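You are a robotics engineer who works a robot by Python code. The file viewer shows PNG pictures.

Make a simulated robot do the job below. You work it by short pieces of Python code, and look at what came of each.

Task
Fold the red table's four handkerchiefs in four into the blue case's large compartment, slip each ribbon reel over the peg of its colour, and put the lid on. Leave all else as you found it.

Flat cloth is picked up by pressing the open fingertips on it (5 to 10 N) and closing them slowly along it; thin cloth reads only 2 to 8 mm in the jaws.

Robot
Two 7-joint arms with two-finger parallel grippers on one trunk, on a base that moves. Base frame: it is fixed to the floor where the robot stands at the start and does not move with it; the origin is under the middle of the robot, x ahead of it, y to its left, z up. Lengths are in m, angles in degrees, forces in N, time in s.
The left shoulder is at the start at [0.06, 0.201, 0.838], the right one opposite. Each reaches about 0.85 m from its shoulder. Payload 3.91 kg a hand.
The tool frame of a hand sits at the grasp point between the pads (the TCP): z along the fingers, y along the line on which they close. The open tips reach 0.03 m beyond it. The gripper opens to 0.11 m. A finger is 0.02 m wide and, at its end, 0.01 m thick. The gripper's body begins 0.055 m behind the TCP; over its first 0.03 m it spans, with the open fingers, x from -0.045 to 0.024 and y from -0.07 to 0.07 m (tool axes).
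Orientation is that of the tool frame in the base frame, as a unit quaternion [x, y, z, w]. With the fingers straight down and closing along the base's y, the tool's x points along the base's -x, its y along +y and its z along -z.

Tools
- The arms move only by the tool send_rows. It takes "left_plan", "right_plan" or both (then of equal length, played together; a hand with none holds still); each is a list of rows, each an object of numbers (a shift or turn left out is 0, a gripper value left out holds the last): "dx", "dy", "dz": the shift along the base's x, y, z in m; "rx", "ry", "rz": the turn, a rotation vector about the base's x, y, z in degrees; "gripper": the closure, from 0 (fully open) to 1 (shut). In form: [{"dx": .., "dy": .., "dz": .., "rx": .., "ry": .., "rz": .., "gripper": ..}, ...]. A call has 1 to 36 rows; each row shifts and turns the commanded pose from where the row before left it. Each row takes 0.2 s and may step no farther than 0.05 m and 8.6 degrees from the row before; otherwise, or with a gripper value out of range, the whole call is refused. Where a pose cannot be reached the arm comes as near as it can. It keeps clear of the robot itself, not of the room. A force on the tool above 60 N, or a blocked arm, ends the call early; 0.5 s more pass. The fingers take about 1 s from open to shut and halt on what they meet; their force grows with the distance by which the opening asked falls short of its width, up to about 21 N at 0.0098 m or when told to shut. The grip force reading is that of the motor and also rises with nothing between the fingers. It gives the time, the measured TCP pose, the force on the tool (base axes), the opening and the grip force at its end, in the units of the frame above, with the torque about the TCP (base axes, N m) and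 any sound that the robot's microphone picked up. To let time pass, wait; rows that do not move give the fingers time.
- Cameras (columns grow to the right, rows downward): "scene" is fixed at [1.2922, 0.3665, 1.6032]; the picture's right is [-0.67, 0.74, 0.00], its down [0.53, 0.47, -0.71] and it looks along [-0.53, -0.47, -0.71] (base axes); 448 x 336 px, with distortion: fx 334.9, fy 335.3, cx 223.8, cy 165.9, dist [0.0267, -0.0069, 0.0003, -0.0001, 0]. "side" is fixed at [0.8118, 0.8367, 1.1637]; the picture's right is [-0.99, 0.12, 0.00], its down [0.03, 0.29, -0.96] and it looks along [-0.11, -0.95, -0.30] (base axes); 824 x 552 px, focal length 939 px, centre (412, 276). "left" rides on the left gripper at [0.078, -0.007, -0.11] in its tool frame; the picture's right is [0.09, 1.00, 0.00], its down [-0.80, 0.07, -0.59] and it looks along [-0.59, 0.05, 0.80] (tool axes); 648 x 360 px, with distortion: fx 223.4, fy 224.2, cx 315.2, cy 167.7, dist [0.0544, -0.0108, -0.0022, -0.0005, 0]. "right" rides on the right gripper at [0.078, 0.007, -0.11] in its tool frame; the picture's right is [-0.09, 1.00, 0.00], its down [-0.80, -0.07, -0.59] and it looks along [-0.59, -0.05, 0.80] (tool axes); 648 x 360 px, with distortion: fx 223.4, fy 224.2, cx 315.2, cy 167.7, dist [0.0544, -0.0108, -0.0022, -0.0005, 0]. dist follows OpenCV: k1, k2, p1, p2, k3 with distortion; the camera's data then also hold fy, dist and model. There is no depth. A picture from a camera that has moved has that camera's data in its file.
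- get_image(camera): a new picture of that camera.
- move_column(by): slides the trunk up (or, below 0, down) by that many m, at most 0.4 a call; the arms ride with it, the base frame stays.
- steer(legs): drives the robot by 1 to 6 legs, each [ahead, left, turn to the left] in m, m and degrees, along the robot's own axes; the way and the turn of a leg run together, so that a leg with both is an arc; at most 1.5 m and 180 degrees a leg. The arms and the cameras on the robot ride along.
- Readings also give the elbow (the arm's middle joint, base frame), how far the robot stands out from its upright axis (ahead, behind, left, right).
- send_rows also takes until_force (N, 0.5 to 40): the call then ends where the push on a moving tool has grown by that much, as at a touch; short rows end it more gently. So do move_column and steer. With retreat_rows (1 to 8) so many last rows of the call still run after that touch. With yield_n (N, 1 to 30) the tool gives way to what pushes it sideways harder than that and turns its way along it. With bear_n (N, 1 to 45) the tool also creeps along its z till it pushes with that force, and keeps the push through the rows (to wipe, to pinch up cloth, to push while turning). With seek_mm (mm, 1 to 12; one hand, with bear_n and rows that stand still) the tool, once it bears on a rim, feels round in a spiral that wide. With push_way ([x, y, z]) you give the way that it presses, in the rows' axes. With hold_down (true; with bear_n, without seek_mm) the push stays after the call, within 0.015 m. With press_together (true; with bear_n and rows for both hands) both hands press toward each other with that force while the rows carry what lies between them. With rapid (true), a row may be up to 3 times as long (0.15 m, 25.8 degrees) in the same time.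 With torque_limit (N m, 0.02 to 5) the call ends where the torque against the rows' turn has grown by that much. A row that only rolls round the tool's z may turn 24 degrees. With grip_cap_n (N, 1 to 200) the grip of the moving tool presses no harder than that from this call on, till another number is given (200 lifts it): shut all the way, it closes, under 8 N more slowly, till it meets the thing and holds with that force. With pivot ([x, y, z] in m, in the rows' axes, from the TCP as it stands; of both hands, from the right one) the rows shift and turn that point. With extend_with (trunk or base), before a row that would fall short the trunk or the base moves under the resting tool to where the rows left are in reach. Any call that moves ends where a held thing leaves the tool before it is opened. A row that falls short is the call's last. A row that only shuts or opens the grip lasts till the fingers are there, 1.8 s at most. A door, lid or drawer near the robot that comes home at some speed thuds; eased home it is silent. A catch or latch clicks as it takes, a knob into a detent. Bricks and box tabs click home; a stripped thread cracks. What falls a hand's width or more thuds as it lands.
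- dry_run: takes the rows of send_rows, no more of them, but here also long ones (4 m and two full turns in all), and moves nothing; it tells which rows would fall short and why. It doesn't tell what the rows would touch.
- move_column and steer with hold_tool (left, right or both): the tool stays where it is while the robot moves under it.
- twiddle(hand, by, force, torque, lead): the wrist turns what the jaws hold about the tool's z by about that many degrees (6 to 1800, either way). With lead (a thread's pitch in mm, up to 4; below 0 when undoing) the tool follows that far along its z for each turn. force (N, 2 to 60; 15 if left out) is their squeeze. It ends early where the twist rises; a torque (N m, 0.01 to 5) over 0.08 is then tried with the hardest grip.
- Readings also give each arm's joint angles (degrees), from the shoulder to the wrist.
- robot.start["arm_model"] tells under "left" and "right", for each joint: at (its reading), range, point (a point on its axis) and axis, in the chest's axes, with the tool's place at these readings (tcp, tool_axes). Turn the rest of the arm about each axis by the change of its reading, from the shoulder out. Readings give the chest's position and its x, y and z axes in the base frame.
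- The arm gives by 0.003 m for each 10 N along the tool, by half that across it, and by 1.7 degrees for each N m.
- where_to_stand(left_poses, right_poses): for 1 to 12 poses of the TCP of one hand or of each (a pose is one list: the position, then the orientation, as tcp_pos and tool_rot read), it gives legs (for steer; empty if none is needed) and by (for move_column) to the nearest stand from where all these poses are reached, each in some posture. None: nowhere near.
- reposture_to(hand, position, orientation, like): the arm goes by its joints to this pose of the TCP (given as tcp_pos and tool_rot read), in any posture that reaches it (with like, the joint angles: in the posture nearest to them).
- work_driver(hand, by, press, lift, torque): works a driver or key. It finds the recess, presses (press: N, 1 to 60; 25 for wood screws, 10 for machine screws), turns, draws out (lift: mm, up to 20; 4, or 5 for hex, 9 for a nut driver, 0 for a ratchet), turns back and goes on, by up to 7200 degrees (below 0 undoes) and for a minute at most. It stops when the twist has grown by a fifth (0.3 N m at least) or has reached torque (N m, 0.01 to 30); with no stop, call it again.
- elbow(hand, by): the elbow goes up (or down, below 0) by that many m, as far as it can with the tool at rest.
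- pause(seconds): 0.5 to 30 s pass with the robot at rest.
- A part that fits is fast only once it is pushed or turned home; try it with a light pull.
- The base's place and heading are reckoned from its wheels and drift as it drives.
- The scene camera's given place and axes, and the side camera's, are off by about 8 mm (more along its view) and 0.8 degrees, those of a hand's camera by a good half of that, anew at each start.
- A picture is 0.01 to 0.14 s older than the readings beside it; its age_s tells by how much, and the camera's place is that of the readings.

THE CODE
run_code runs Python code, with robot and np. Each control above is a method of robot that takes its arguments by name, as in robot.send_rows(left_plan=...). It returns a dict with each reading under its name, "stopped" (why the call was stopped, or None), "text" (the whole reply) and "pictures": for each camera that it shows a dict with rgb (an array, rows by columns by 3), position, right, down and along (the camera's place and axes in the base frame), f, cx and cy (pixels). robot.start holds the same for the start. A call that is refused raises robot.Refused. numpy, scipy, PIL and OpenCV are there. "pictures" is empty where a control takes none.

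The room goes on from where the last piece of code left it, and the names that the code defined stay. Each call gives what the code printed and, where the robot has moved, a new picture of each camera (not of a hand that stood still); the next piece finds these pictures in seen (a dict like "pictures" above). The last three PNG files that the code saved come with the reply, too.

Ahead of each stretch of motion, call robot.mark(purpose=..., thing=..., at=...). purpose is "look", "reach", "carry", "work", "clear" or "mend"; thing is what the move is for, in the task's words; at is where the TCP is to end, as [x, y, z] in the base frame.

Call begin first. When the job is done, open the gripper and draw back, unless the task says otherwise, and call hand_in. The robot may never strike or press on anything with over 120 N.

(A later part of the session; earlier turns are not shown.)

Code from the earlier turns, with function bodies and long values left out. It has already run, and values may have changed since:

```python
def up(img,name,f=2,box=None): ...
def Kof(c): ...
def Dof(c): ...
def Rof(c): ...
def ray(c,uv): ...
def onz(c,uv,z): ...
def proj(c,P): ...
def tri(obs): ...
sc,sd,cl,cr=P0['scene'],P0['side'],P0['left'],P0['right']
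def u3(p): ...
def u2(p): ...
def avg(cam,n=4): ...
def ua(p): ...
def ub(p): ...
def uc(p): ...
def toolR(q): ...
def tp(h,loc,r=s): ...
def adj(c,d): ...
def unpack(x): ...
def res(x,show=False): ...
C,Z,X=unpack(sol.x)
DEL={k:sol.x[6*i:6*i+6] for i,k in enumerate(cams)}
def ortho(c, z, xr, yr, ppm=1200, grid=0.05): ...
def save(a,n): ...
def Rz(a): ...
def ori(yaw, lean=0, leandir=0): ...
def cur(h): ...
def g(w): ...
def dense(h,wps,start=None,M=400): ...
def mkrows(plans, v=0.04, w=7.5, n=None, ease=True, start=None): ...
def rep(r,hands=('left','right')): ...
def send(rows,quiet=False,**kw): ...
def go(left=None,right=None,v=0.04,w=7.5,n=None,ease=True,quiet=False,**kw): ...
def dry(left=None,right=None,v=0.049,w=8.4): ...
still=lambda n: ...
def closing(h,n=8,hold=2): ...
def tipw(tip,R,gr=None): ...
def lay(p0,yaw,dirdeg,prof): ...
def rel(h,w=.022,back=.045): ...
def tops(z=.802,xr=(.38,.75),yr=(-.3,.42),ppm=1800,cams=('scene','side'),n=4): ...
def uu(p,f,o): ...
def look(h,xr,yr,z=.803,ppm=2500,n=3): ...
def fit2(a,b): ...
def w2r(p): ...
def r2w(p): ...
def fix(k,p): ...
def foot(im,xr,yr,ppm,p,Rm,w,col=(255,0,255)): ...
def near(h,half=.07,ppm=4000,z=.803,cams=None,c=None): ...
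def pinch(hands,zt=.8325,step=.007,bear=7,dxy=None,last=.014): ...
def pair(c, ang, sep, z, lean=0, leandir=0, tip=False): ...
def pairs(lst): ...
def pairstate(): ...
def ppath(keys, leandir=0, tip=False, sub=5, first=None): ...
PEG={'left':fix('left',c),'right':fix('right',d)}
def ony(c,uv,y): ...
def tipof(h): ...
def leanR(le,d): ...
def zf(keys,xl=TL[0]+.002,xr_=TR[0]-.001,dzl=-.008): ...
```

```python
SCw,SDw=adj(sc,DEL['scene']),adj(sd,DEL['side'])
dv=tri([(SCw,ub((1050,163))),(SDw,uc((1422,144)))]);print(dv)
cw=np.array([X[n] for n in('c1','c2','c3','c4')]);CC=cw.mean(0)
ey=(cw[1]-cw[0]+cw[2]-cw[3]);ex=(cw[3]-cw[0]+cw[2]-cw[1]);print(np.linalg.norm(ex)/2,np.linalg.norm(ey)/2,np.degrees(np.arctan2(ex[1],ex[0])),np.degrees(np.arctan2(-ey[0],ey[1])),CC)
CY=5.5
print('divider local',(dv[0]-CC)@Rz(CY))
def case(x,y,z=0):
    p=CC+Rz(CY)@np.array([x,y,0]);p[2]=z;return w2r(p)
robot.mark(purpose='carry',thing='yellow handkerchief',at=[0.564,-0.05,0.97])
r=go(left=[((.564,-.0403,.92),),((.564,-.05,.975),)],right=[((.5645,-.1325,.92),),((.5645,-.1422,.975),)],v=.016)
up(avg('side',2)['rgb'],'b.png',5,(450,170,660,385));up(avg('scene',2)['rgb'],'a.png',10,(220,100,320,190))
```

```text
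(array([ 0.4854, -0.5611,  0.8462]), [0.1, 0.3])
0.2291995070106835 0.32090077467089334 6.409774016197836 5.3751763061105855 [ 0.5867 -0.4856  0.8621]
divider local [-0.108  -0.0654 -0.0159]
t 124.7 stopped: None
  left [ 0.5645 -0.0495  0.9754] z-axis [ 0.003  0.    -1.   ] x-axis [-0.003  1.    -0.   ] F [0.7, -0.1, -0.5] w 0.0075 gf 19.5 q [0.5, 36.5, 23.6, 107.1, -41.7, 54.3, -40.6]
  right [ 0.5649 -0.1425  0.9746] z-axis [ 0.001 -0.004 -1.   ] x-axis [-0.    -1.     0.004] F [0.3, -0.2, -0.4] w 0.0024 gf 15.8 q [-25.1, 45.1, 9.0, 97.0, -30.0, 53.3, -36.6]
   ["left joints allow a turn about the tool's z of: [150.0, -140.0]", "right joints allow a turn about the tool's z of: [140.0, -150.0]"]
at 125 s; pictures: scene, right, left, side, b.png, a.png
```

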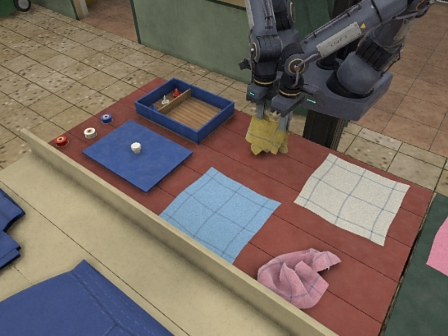

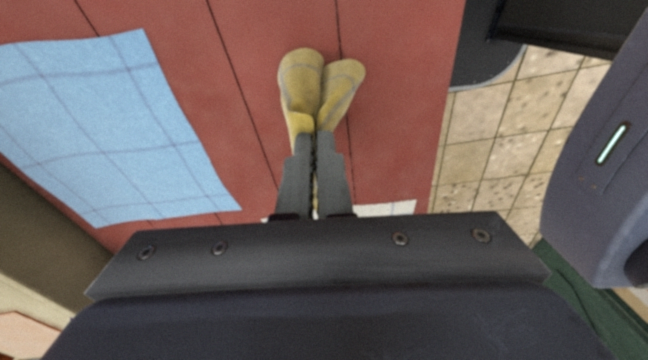

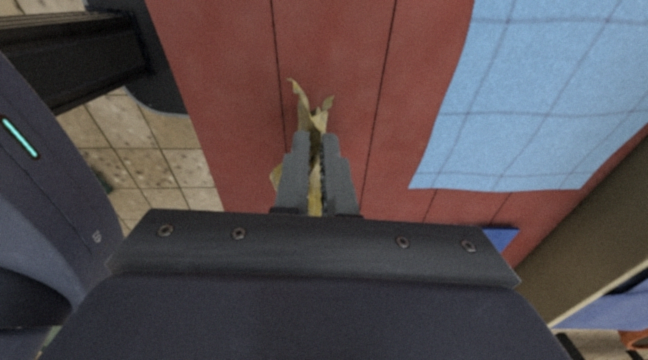

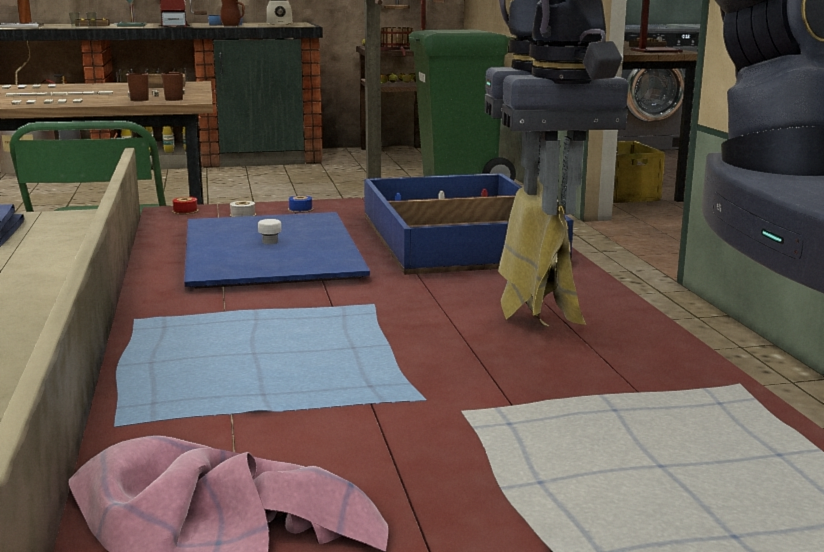

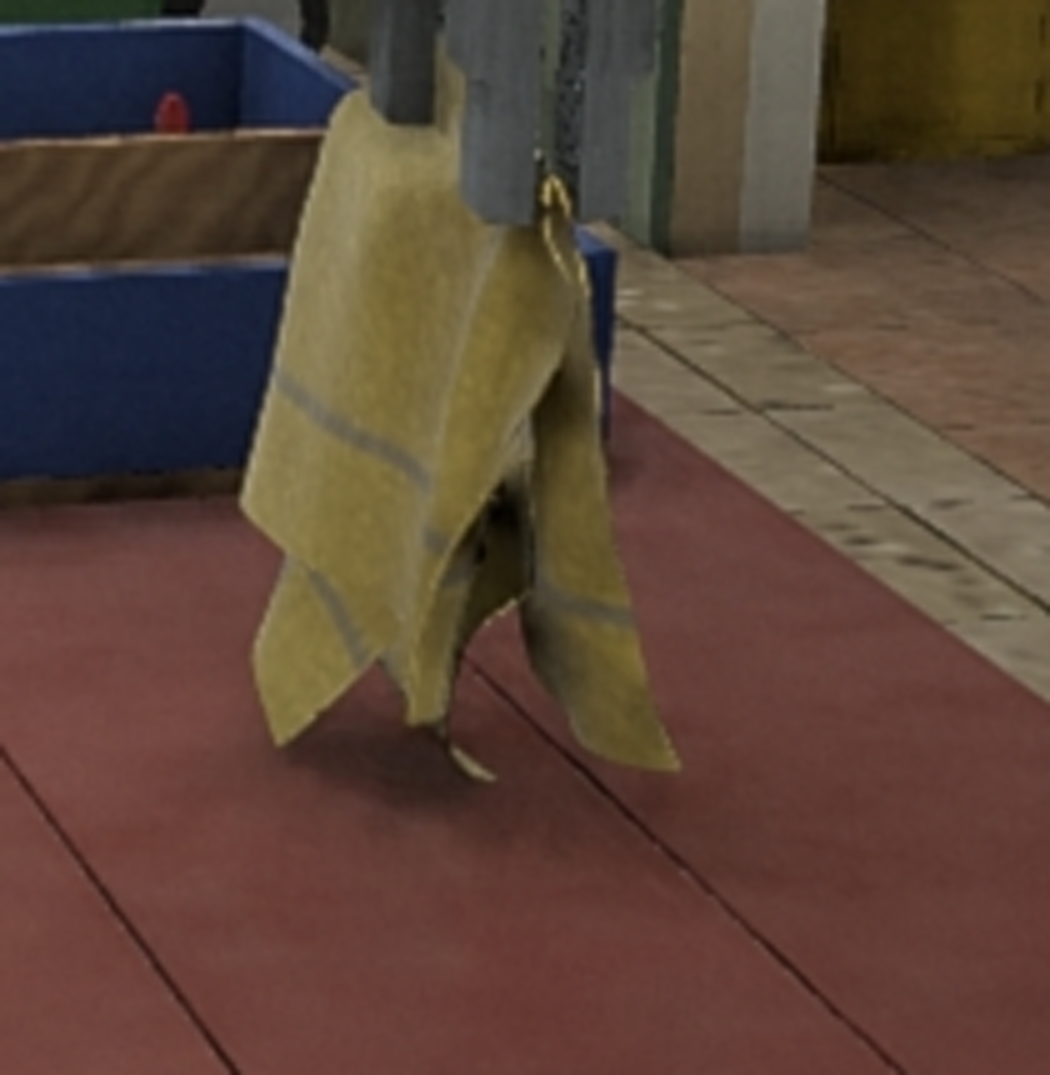

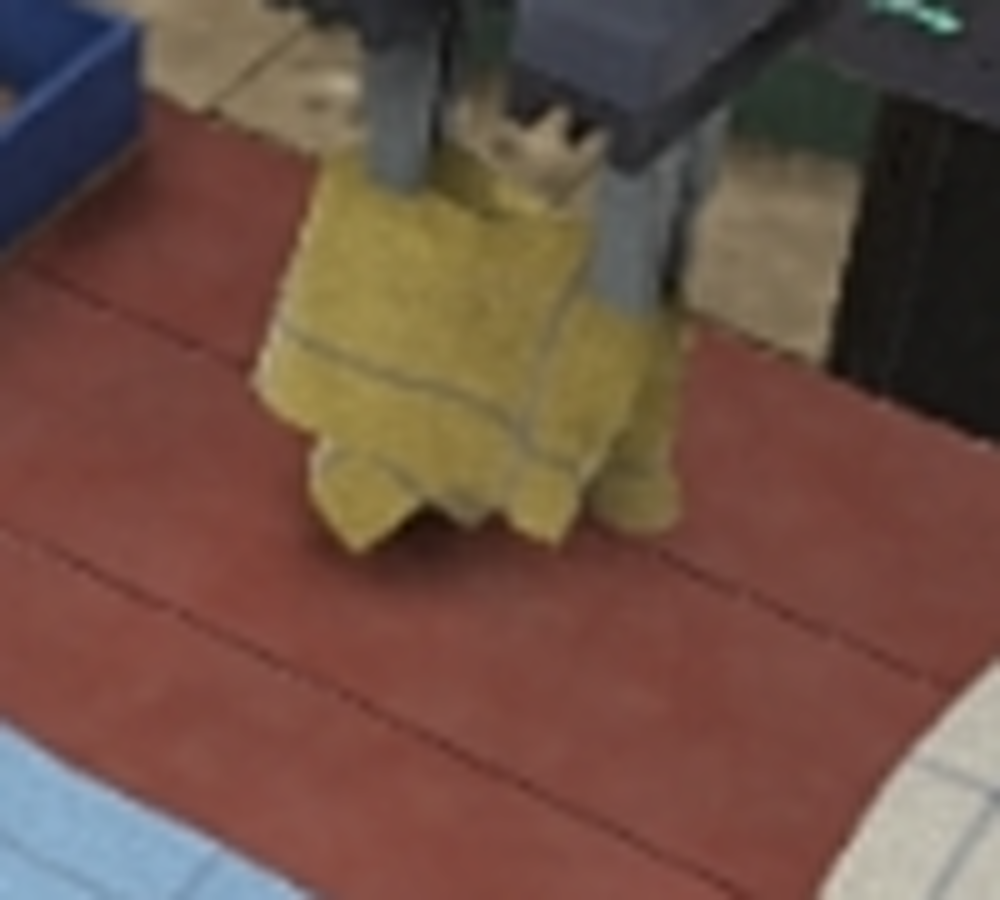

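```python
SC=fix('scene',sc);SD=fix('side',sd)
for n_,(p,q) in dict(ofar=((553,545),(415,722)),onear=((660,528),(678,770)),ifar=((360,552),(280,745)),inear=((465,525),(495,780)),ffar=((252,382),(242,502))).items():
    print(n_,tri([(SC,uu(p,10,(220,100))),(SD,uu(q,5,(450,170)))]))
up(avg('left',3)['rgb'],'a.png',7,(250,60,380,220));up(avg('right',3)['rgb'],'b.png',7,(250,30,390,190))
```

```text
ofar (array([ 0.5817, -0.0587,  0.838 ]), [0.8, 2.7])
onear (array([ 0.5332, -0.0444,  0.8269]), [0.7, 2.2])
ifar (array([ 0.5962, -0.126 ,  0.8071]), [0.1, 0.2])
inear (array([ 0.5525, -0.1111,  0.801 ]), [0.5, 1.6])
ffar (array([ 0.5925, -0.1811,  0.8486]), [0.9, 2.7])
at 125 s; pictures: a.png, b.png
```

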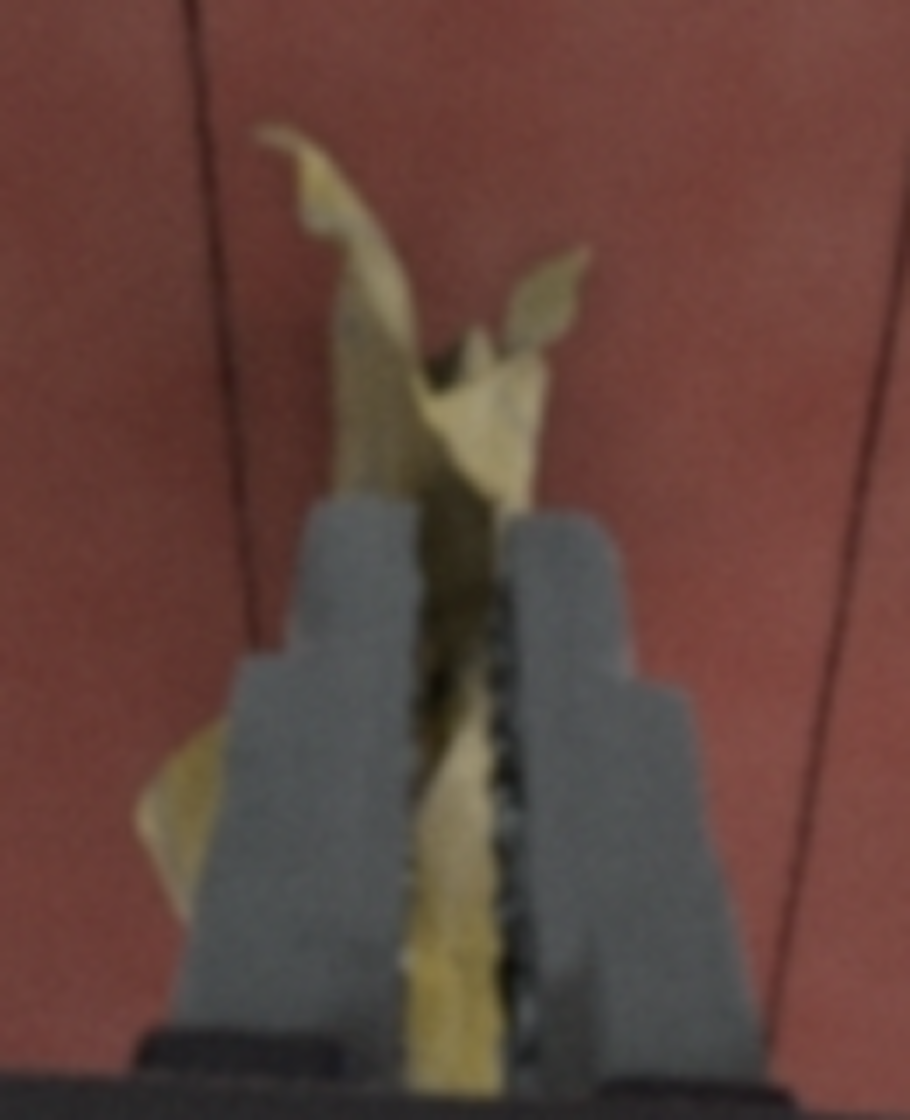

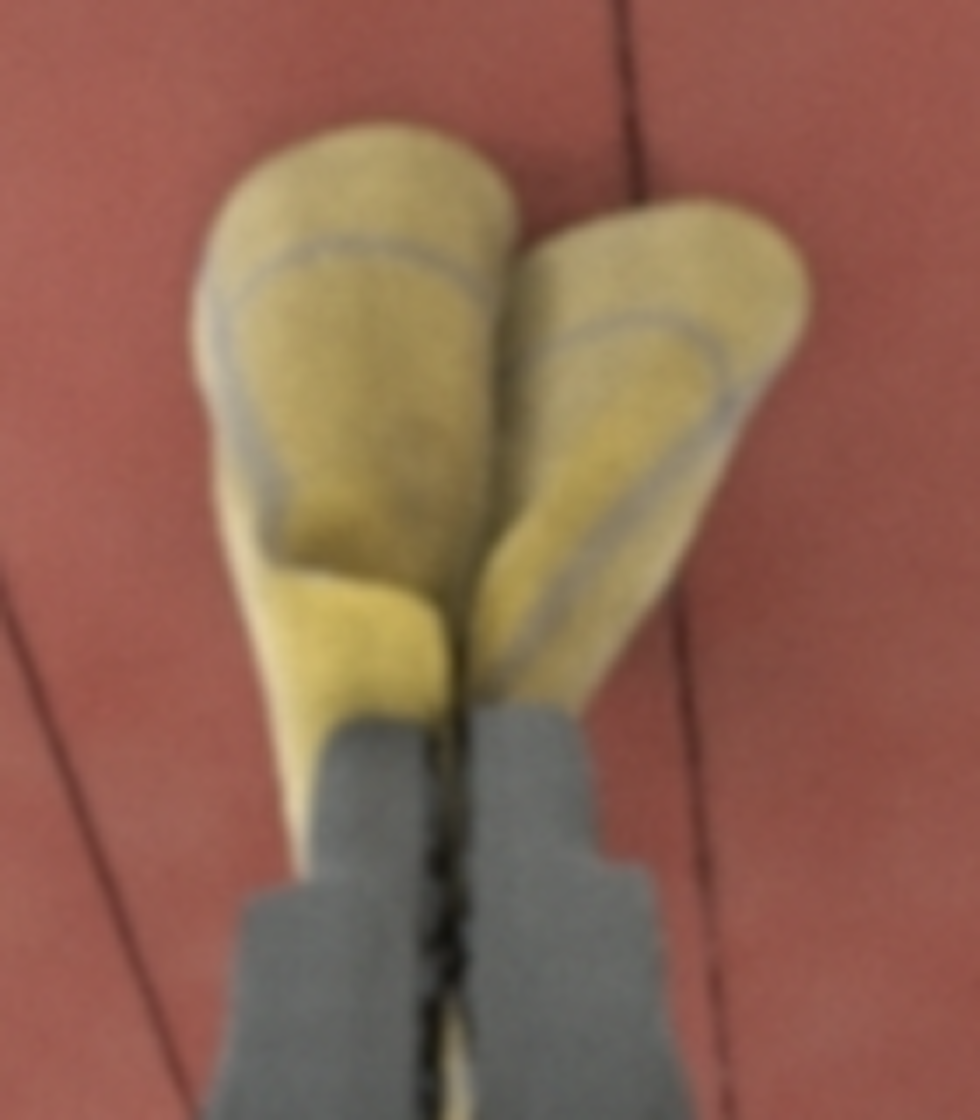

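```python
robot.mark(purpose='mend',thing='yellow handkerchief',at=[0.565,-0.25,1.135])
r=send({'right':[dict(gripper=g(.03))]},quiet=True)
lw=[((.5645,-.05,.99),),((.565,-.10,1.07),),((.565,-.19,1.125),),((.565,-.255,1.135),)]
rw=[((.568,-.175,1.005),ori(90),g(.03)),((.61,-.27,1.02),ori(115)),((.68,-.36,1.0),ori(150)),((.70,-.40,.985),ori(170))]
dry(left=lw,right=rw)
r=go(left=lw,right=rw,v=.028)
```

```text
every row is in reach
t 129.9 stopped: None
  left [ 0.5643 -0.2548  1.1346] z-axis [ 0.003  0.    -1.   ] x-axis [-0.003  1.    -0.   ] F [0.5, 0.0, -0.4] w 0.0075 gf 19.8 q [-27.8, 46.7, 30.6, 71.4, -34.0, 85.4, -28.4]
  right [ 0.6996 -0.4     0.984 ] z-axis [-0.004  0.002 -1.   ] x-axis [ 0.985 -0.171 -0.004] F [0.2, -0.3, 0.0] w 0.0294 gf 0.0 q [15.0, 45.1, 22.8, 76.3, -39.4, 67.3, -150.6]
   ["left joints allow a turn about the tool's z of: [160.0, -250.0]", "right joints allow a turn about the tool's z of: [360.0, -30.0]"]
at 130 s; pictures: scene, right, left, side
```

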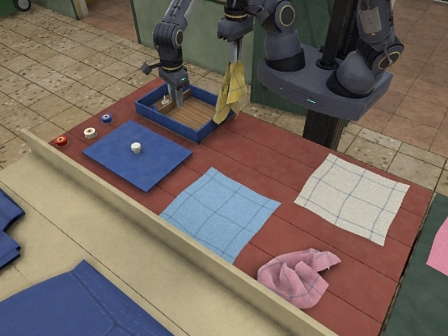

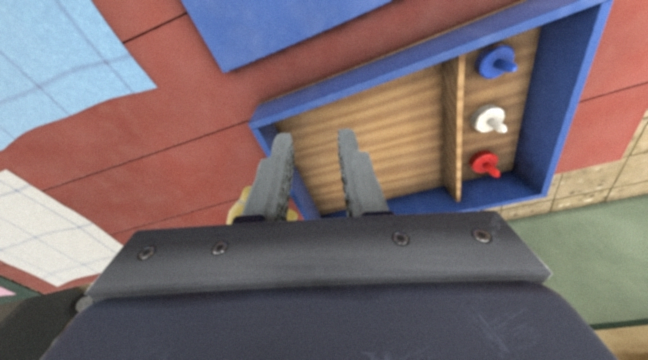

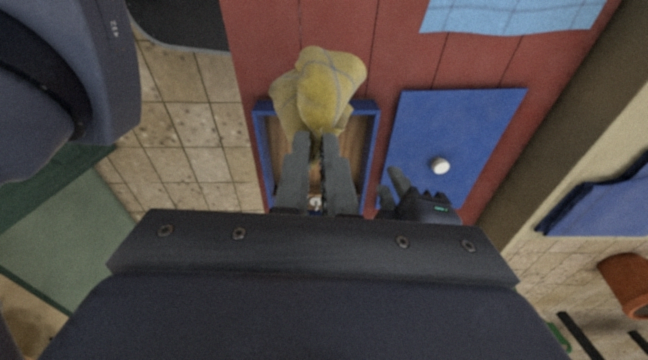

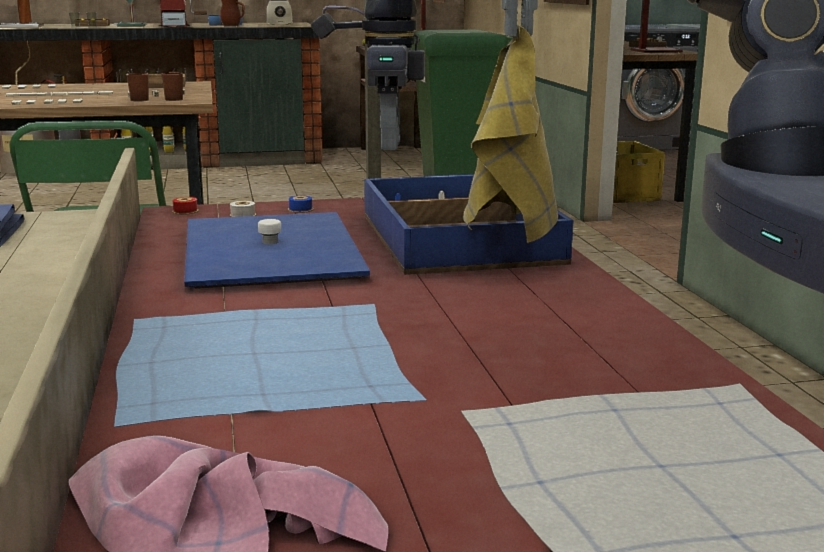

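```python
PEG['right2']=fix('right',avg('right',4))
a=avg('side');b=avg('scene')
up(a['rgb'],'a.png',4,(440,10,590,270));up(b['rgb'],'b.png',11,(195,50,275,140));up(PEG['right2']['rgb'],'c.png',4,(240,0,640,230))
```

```text
at 131 s; pictures: a.png, b.png, c.png
```

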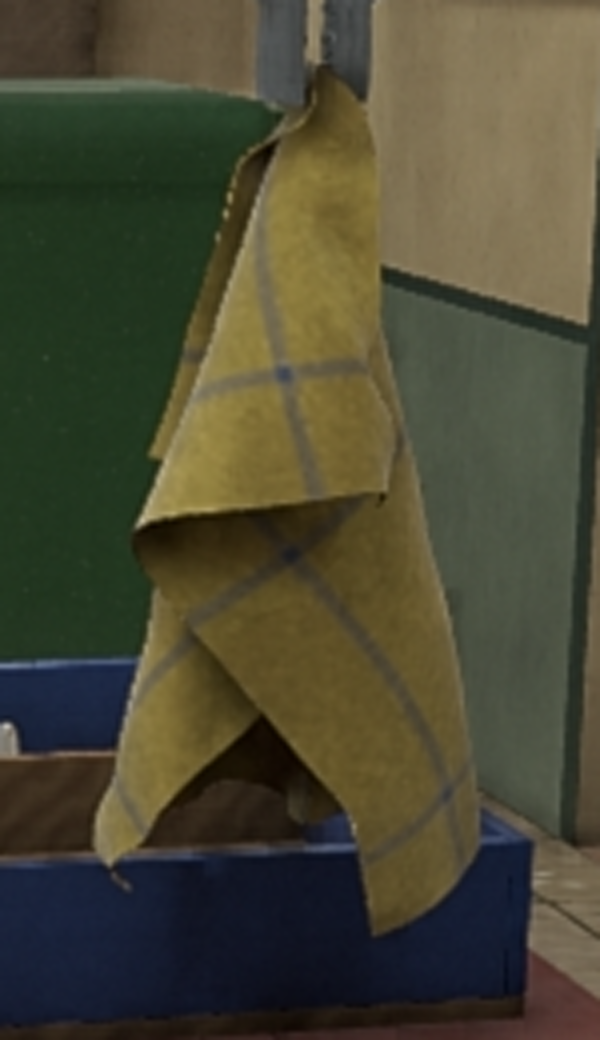

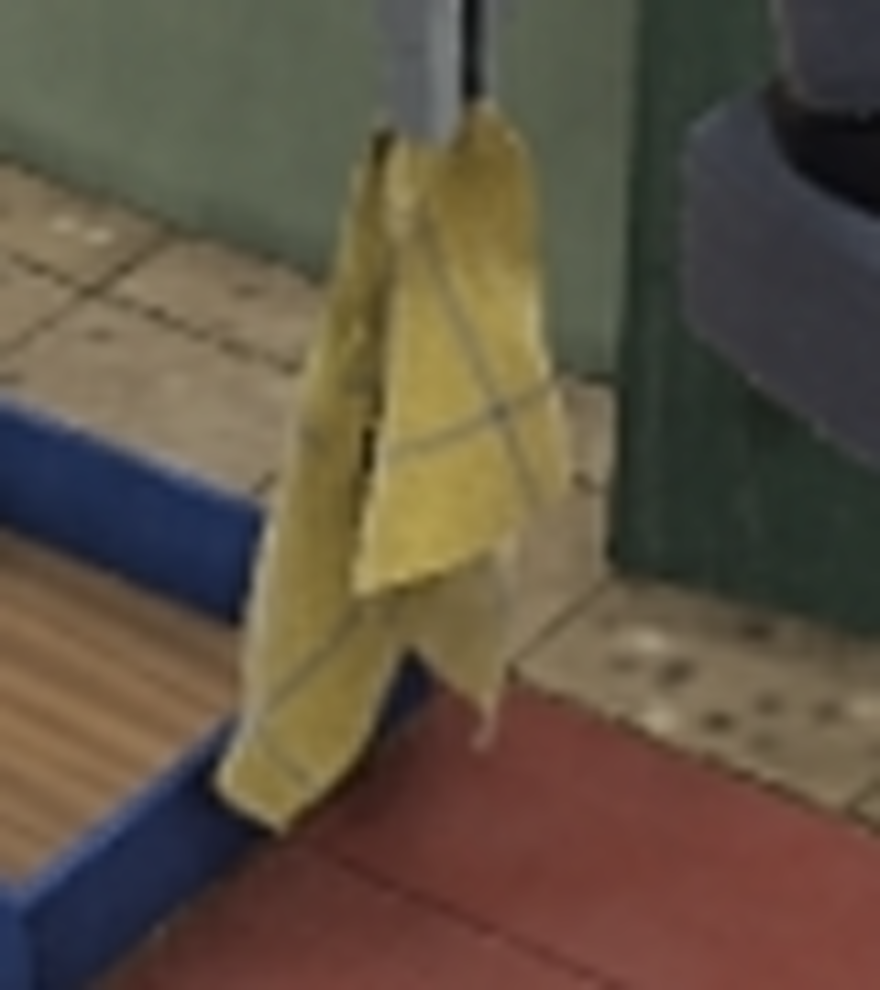

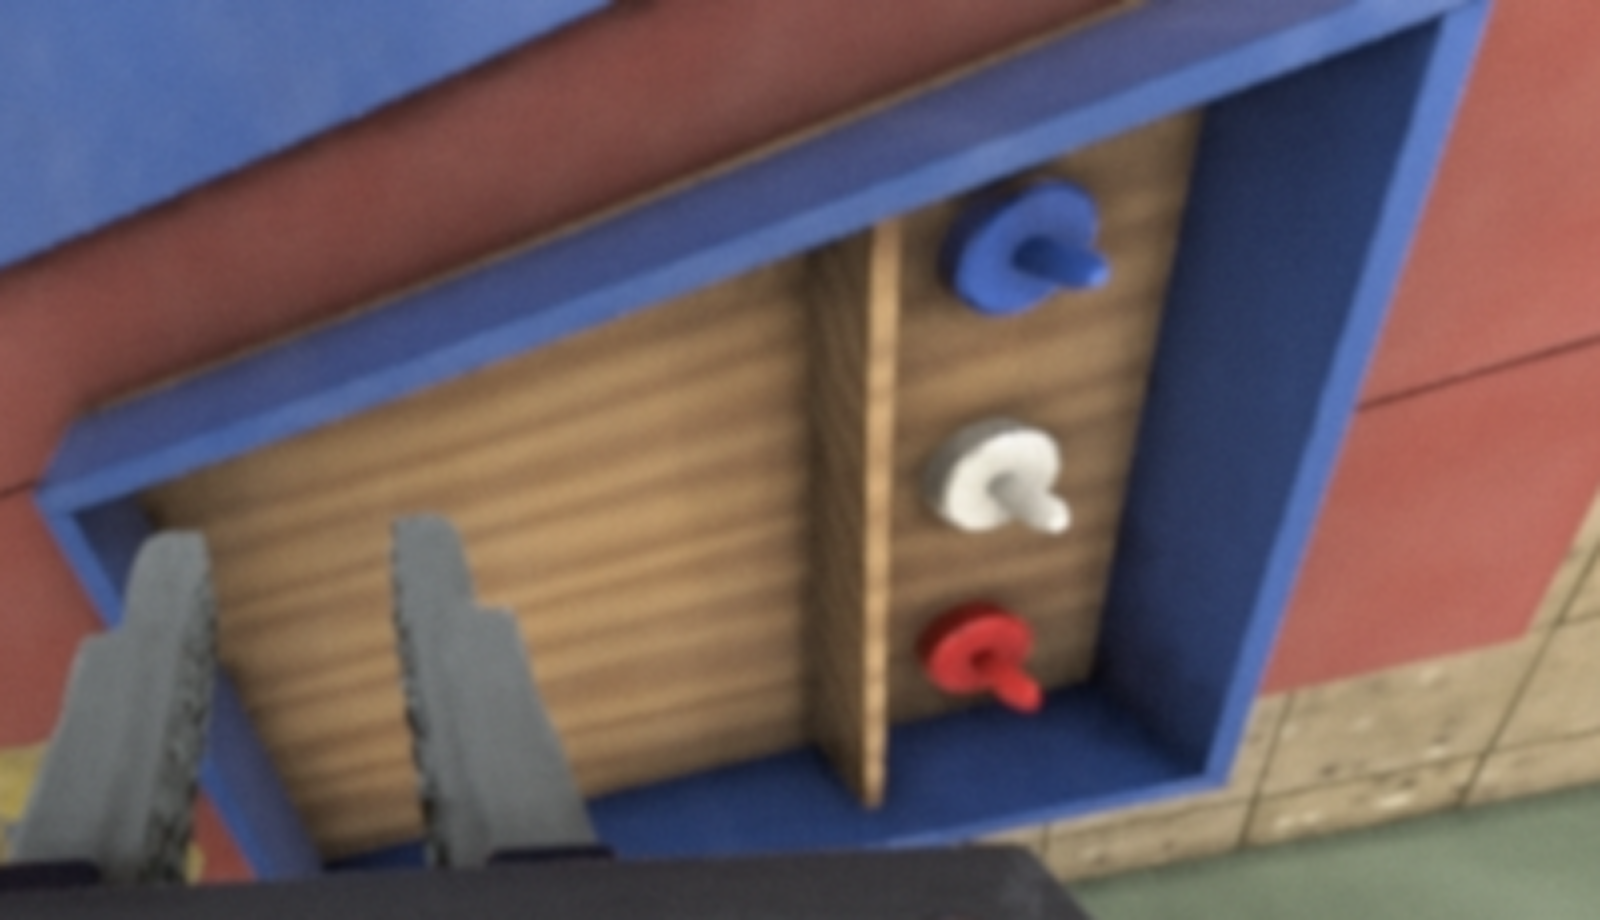

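```python
for n_,(p,q) in dict(far=((280,835),(120,880)),near=((485,745),(375,935))).items():
    print(n_,tri([(SC,uu(p,11,(195,50))),(SD,uu(q,4,(440,10)))]))
lw=[((.57,-.255,1.105),),((.572,-.21,1.06),),((.575,-.11,.965),),((.575,0.0,.865),)]
dry(left=lw)
robot.mark(purpose='mend',thing='yellow handkerchief',at=[0.575,0.0,0.865])
r=go(left=lw,v=.022)
save(tops(xr=(.42,.73),yr=(-.33,.08),ppm=2000),'a.png')
```

```text
far (array([ 0.6113, -0.2783,  0.8689]), [0.2, 0.7])
near (array([ 0.5289, -0.2638,  0.8578]), [1.6, 4.8])
every row is in reach
t 136.1 stopped: None
  left [ 0.5753 -0.0007  0.8653] z-axis [ 0.003  0.    -1.   ] x-axis [-0.003  1.    -0.   ] F [0.3, 0.1, -0.3] w 0.0075 gf 19.1 q [6.7, 47.9, 14.9, 108.0, -53.8, 39.7, -39.7]
   ["left joints allow a turn about the tool's z of: [140.0, -310.0]"]
at 136 s; pictures: scene, left, side, a.png
```

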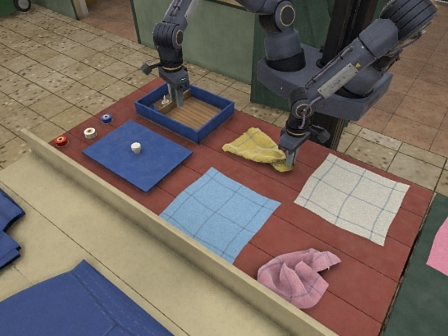

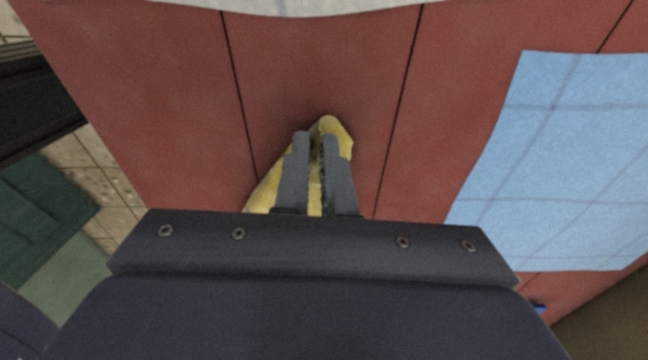

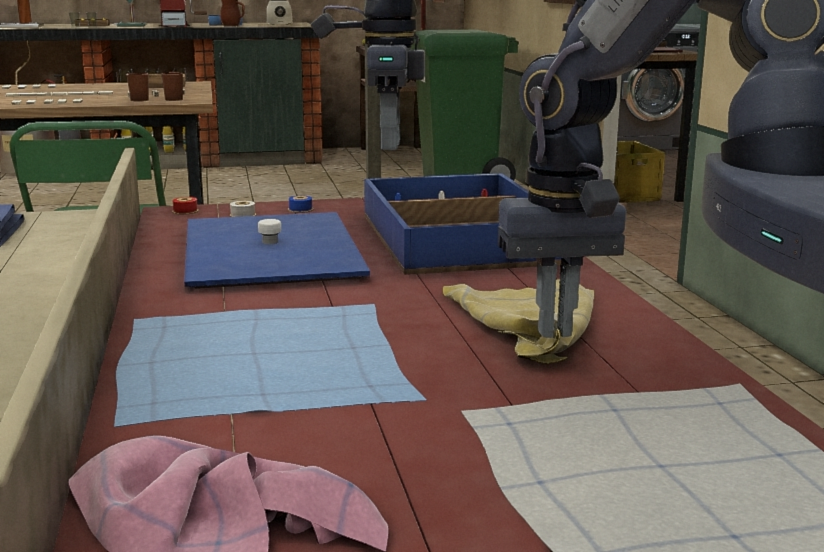

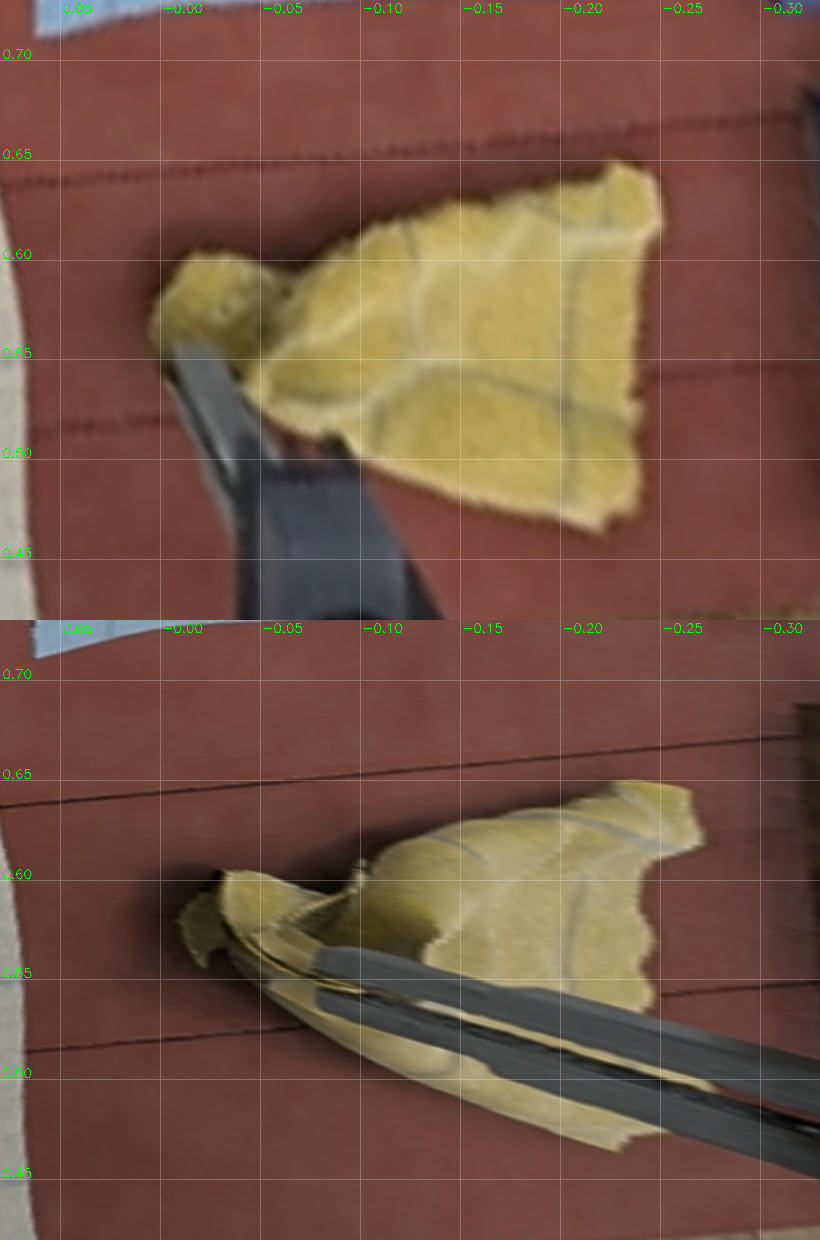

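```python
robot.mark(purpose='mend',thing='yellow handkerchief',at=[0.455,-0.225,0.90])
r=send({'left':[dict(gripper=g(.03))]},quiet=True)
lw=[((.57,-.005,.91),ori(-88),g(.03)),((.50,-.11,.935),ori(-45)),((.455,-.225,.90),ori(0))]
rw=[((.69,-.36,.975),ori(173),g(.03)),((.675,-.28,.94),ori(178)),((.665,-.235,.90),ori(180))]
dry(left=lw,right=rw)
r=go(left=lw,right=rw,v=.03)
xr,yr=(.42,.70),(-.28,-.08)
save(np.concatenate([look(k,xr,yr,ppm=2200) for k in ('left','right','scene','side')],1),'a.png')
up(avg('left',3)['rgb'],'b.png',4,(230,70,500,230));up(avg('right',3)['rgb'],'c.png',4,(130,70,400,230))
```

```text
every row is in reach
t 140.4 stopped: None
  left [ 0.4553 -0.2258  0.8997] z-axis [ 0.     0.002 -1.   ] x-axis [-1.     0.004  0.   ] F [0.2, 0.0, 0.1] w 0.0306 gf 0.1 q [-43.0, 53.4, 2.1, 109.5, -28.8, 34.9, 70.4]
  right [ 0.6648 -0.235   0.9003] z-axis [ 0.002 -0.004 -1.   ] x-axis [1.    0.    0.002] F [0.3, -0.3, 0.0] w 0.0294 gf 0.1 q [-0.5, 57.2, 20.6, 84.1, -46.7, 55.9, -134.9]
   ["left joints allow a turn about the tool's z of: [270.0, -180.0]", "right joints allow a turn about the tool's z of: [310.0, -40.0]"]
at 140 s; pictures: scene, right, left, side, a.png, b.png, c.png
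```

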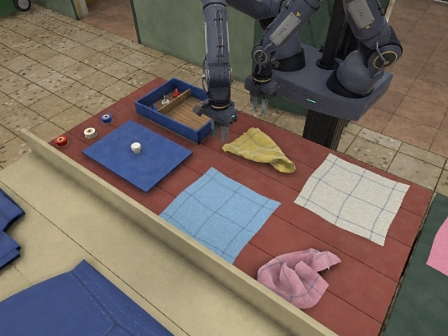

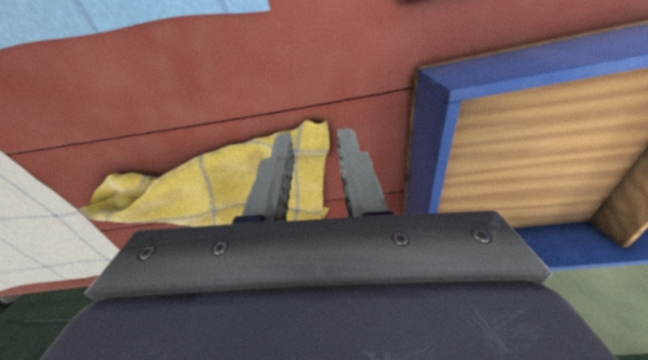

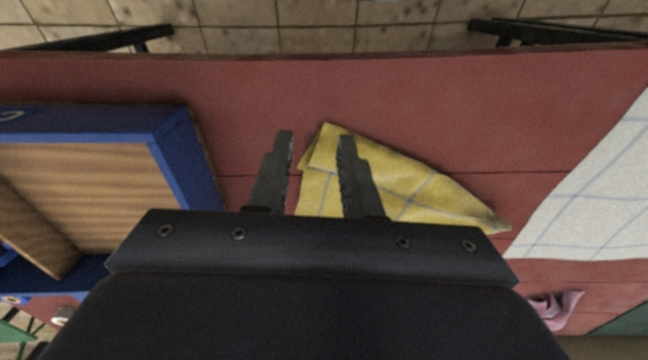

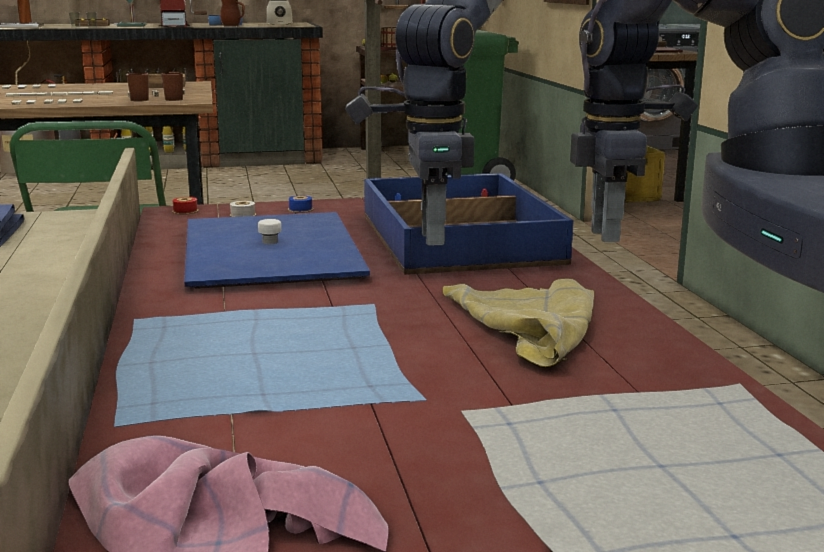

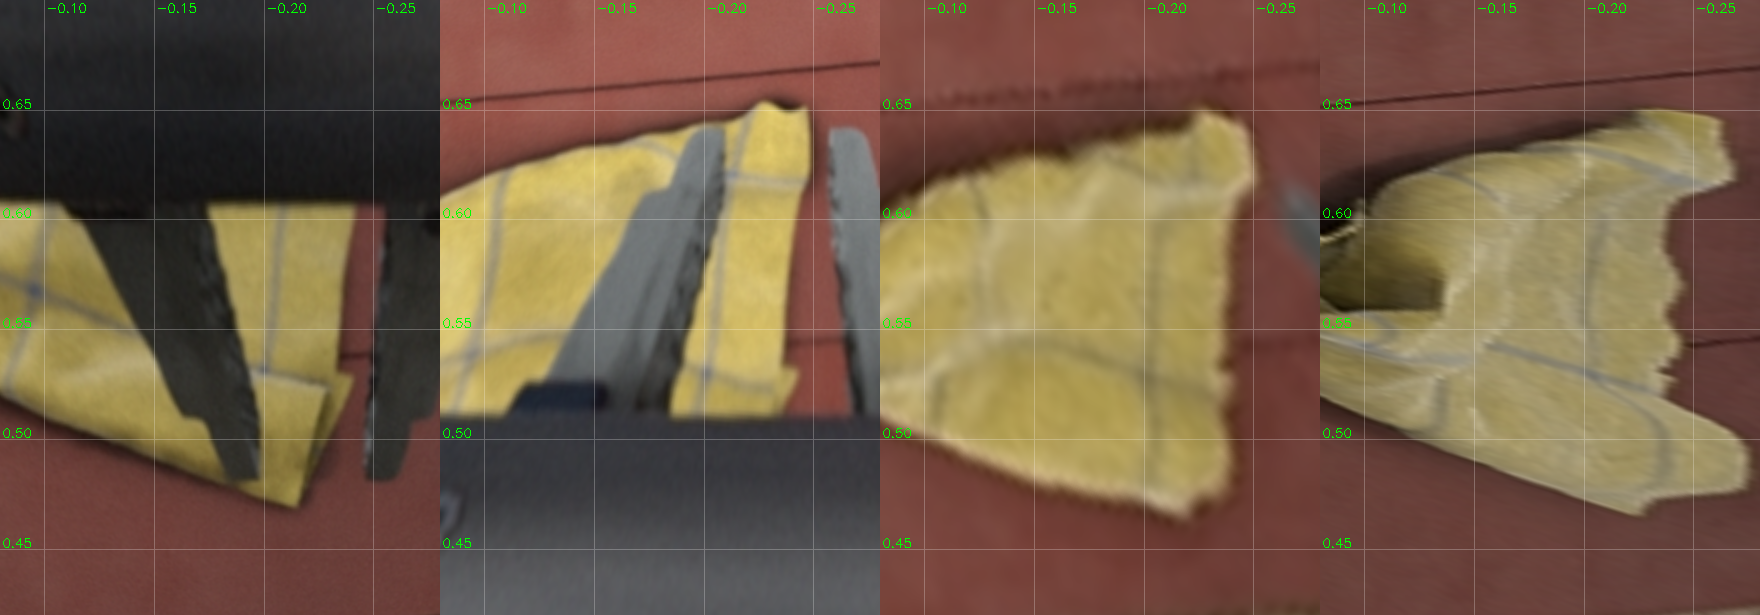

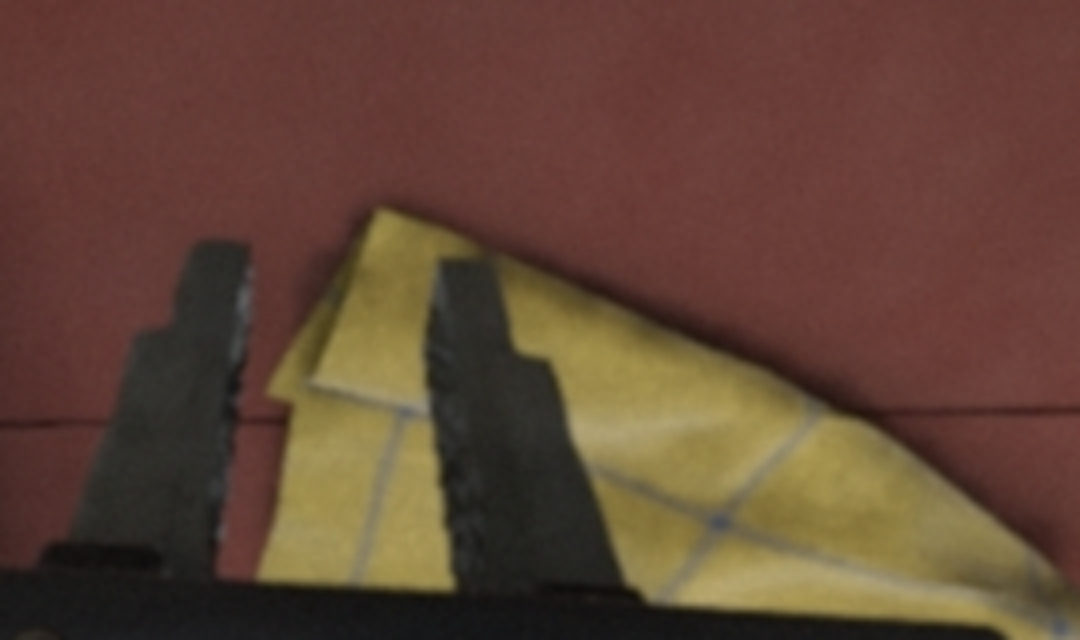

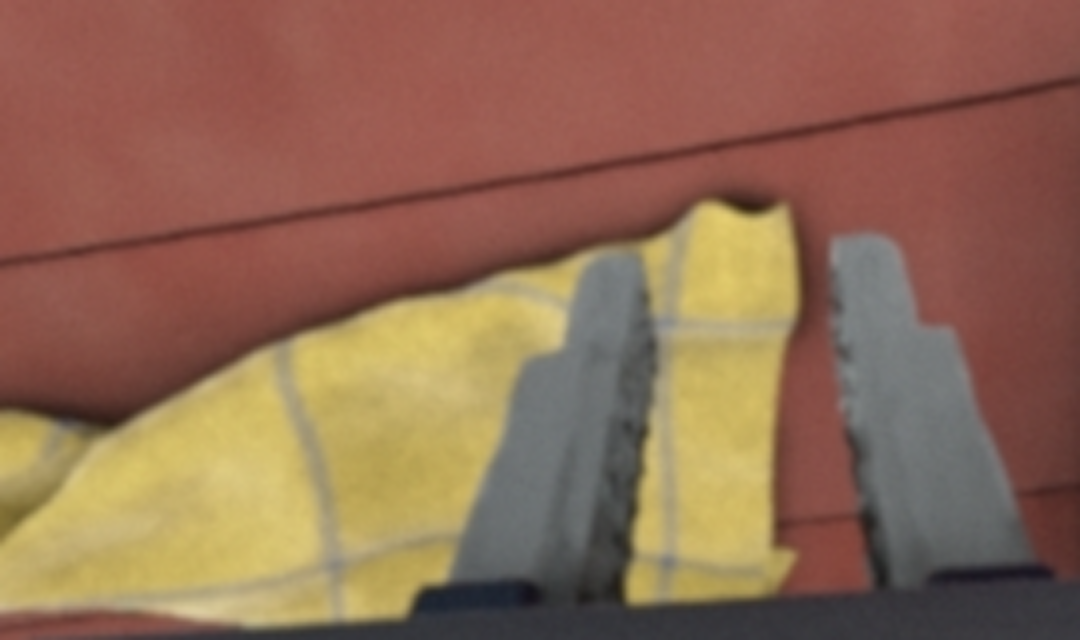

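```python
robot.mark(purpose='mend',thing='yellow handkerchief',at=[0.634,-0.2345,0.832])
r=go(right=[((.642,-.2345,.865),),((.634,-.2345,.845),)],v=.02,quiet=True)
save(near('right',cams=['right','scene']),'a.png')
```

```text
at 142 s; pictures: scene, right, side, a.png
```

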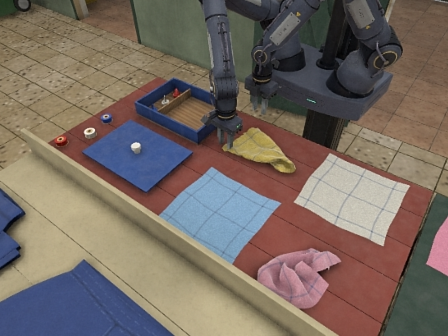

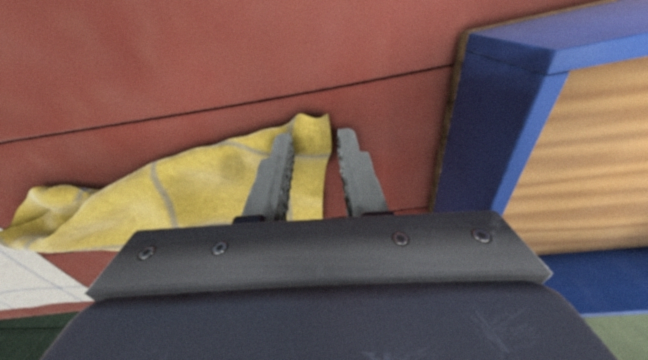

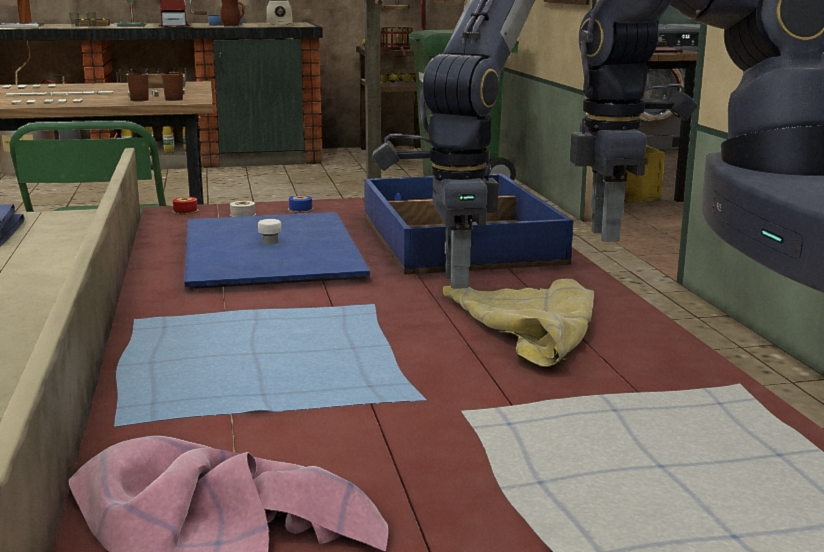

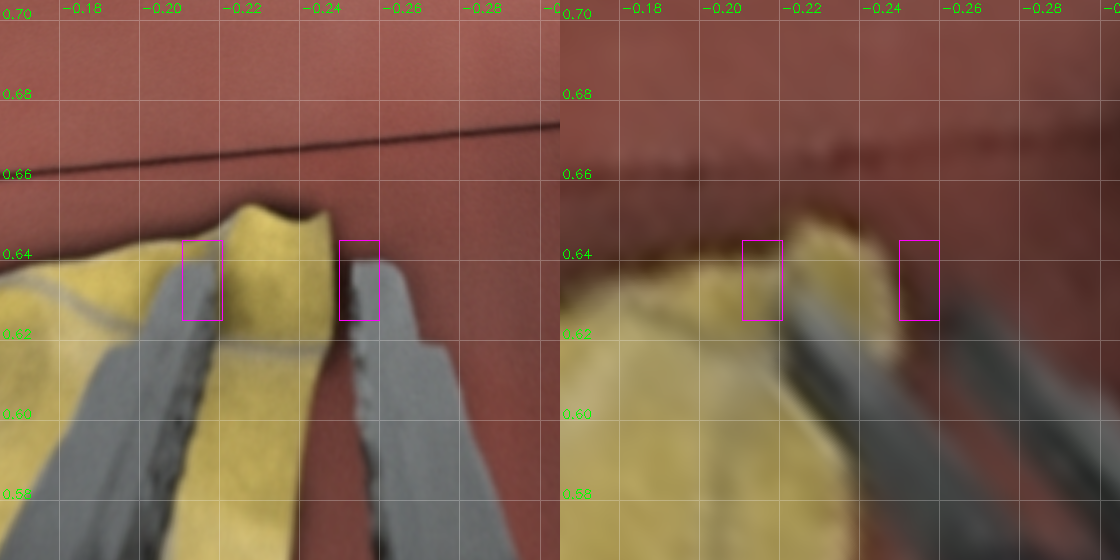

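```python
def pinch2(hands,**kw):
    r=pinch(hands,**kw)
    weak=[h for h in hands if r[h+'_grasp_force']<10]
    if weak:
        r=send({h:[dict(gripper=g(max(.008,r[h+'_gripper_width']+.001))),dict(gripper=1.0)] for h in weak},bear_n=6)
    return r
robot.mark(purpose='mend',thing='yellow handkerchief',at=[0.634,-0.2345,0.832])
r=pinch2(['right'],zt=.832,step=.006,dxy={'right':(-.001,0)})
if r['right_gripper_width']<.013 and r['right_grasp_force']>10:
    robot.mark(purpose='mend',thing='yellow handkerchief',at=[0.745,-0.24,0.875])
    r=go(right=[((.645,-.235,.852),),((.70,-.238,.868),),((.745,-.24,.875),)],left=[((.458,-.226,.90),),((.48,-.228,.895),),((.50,-.23,.89),)],v=.014)
xr,yr=(.44,.78),(-.28,-.08)
save(np.concatenate([look(k,xr,yr,ppm=2200) for k in ('left','scene','side')],1),'a.png')
```

```text
t 150.0 stopped: None
  right [ 0.6345 -0.2343  0.832 ] z-axis [ 0.004  0.006 -1.   ] x-axis [1.    0.004 0.004] F [0.2, 1.1, 6.8] w 0.0072 gf 5.8 q [-0.3, 62.2, 16.2, 90.2, -52.1, 44.9, -128.7]
   ["right joints allow a turn about the tool's z of: [250.0, -50.0]"]
t 151.4 stopped: None
  right [ 0.6347 -0.2345  0.832 ] z-axis [ 0.008  0.002 -1.   ] x-axis [1.    0.004 0.008] F [-0.1, -0.1, 6.9] w 0.0018 gf 21.2 q [-0.5, 62.1, 15.9, 90.3, -52.4, 44.8, -128.3]
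   ["right joints allow a turn about the tool's z of: [250.0, -50.0]"]
t 154.1 stopped: None
  left [ 0.5001 -0.2305  0.8902] z-axis [-0.002  0.004 -1.   ] x-axis [-1.     0.004  0.002] F [0.2, 0.0, -0.5] w 0.0306 gf 0.1 q [-38.6, 57.1, 2.2, 101.6, -28.7, 38.2, 64.9]
  right [ 0.744  -0.2405  0.8722] z-axis [ 0.002  0.    -1.   ] x-axis [1.    0.002 0.002] F [0.0, -0.2, -0.2] w 0.0015 gf 20.8 q [0.0, 69.3, 21.0, 61.4, -45.6, 62.8, -145.8]
   ["left joints allow a turn about the tool's z of: [260.0, -180.0]", "right joints allow a turn about the tool's z of: [310.0, -30.0]"]
at 154 s; pictures: scene, right, left, side, a.png
```

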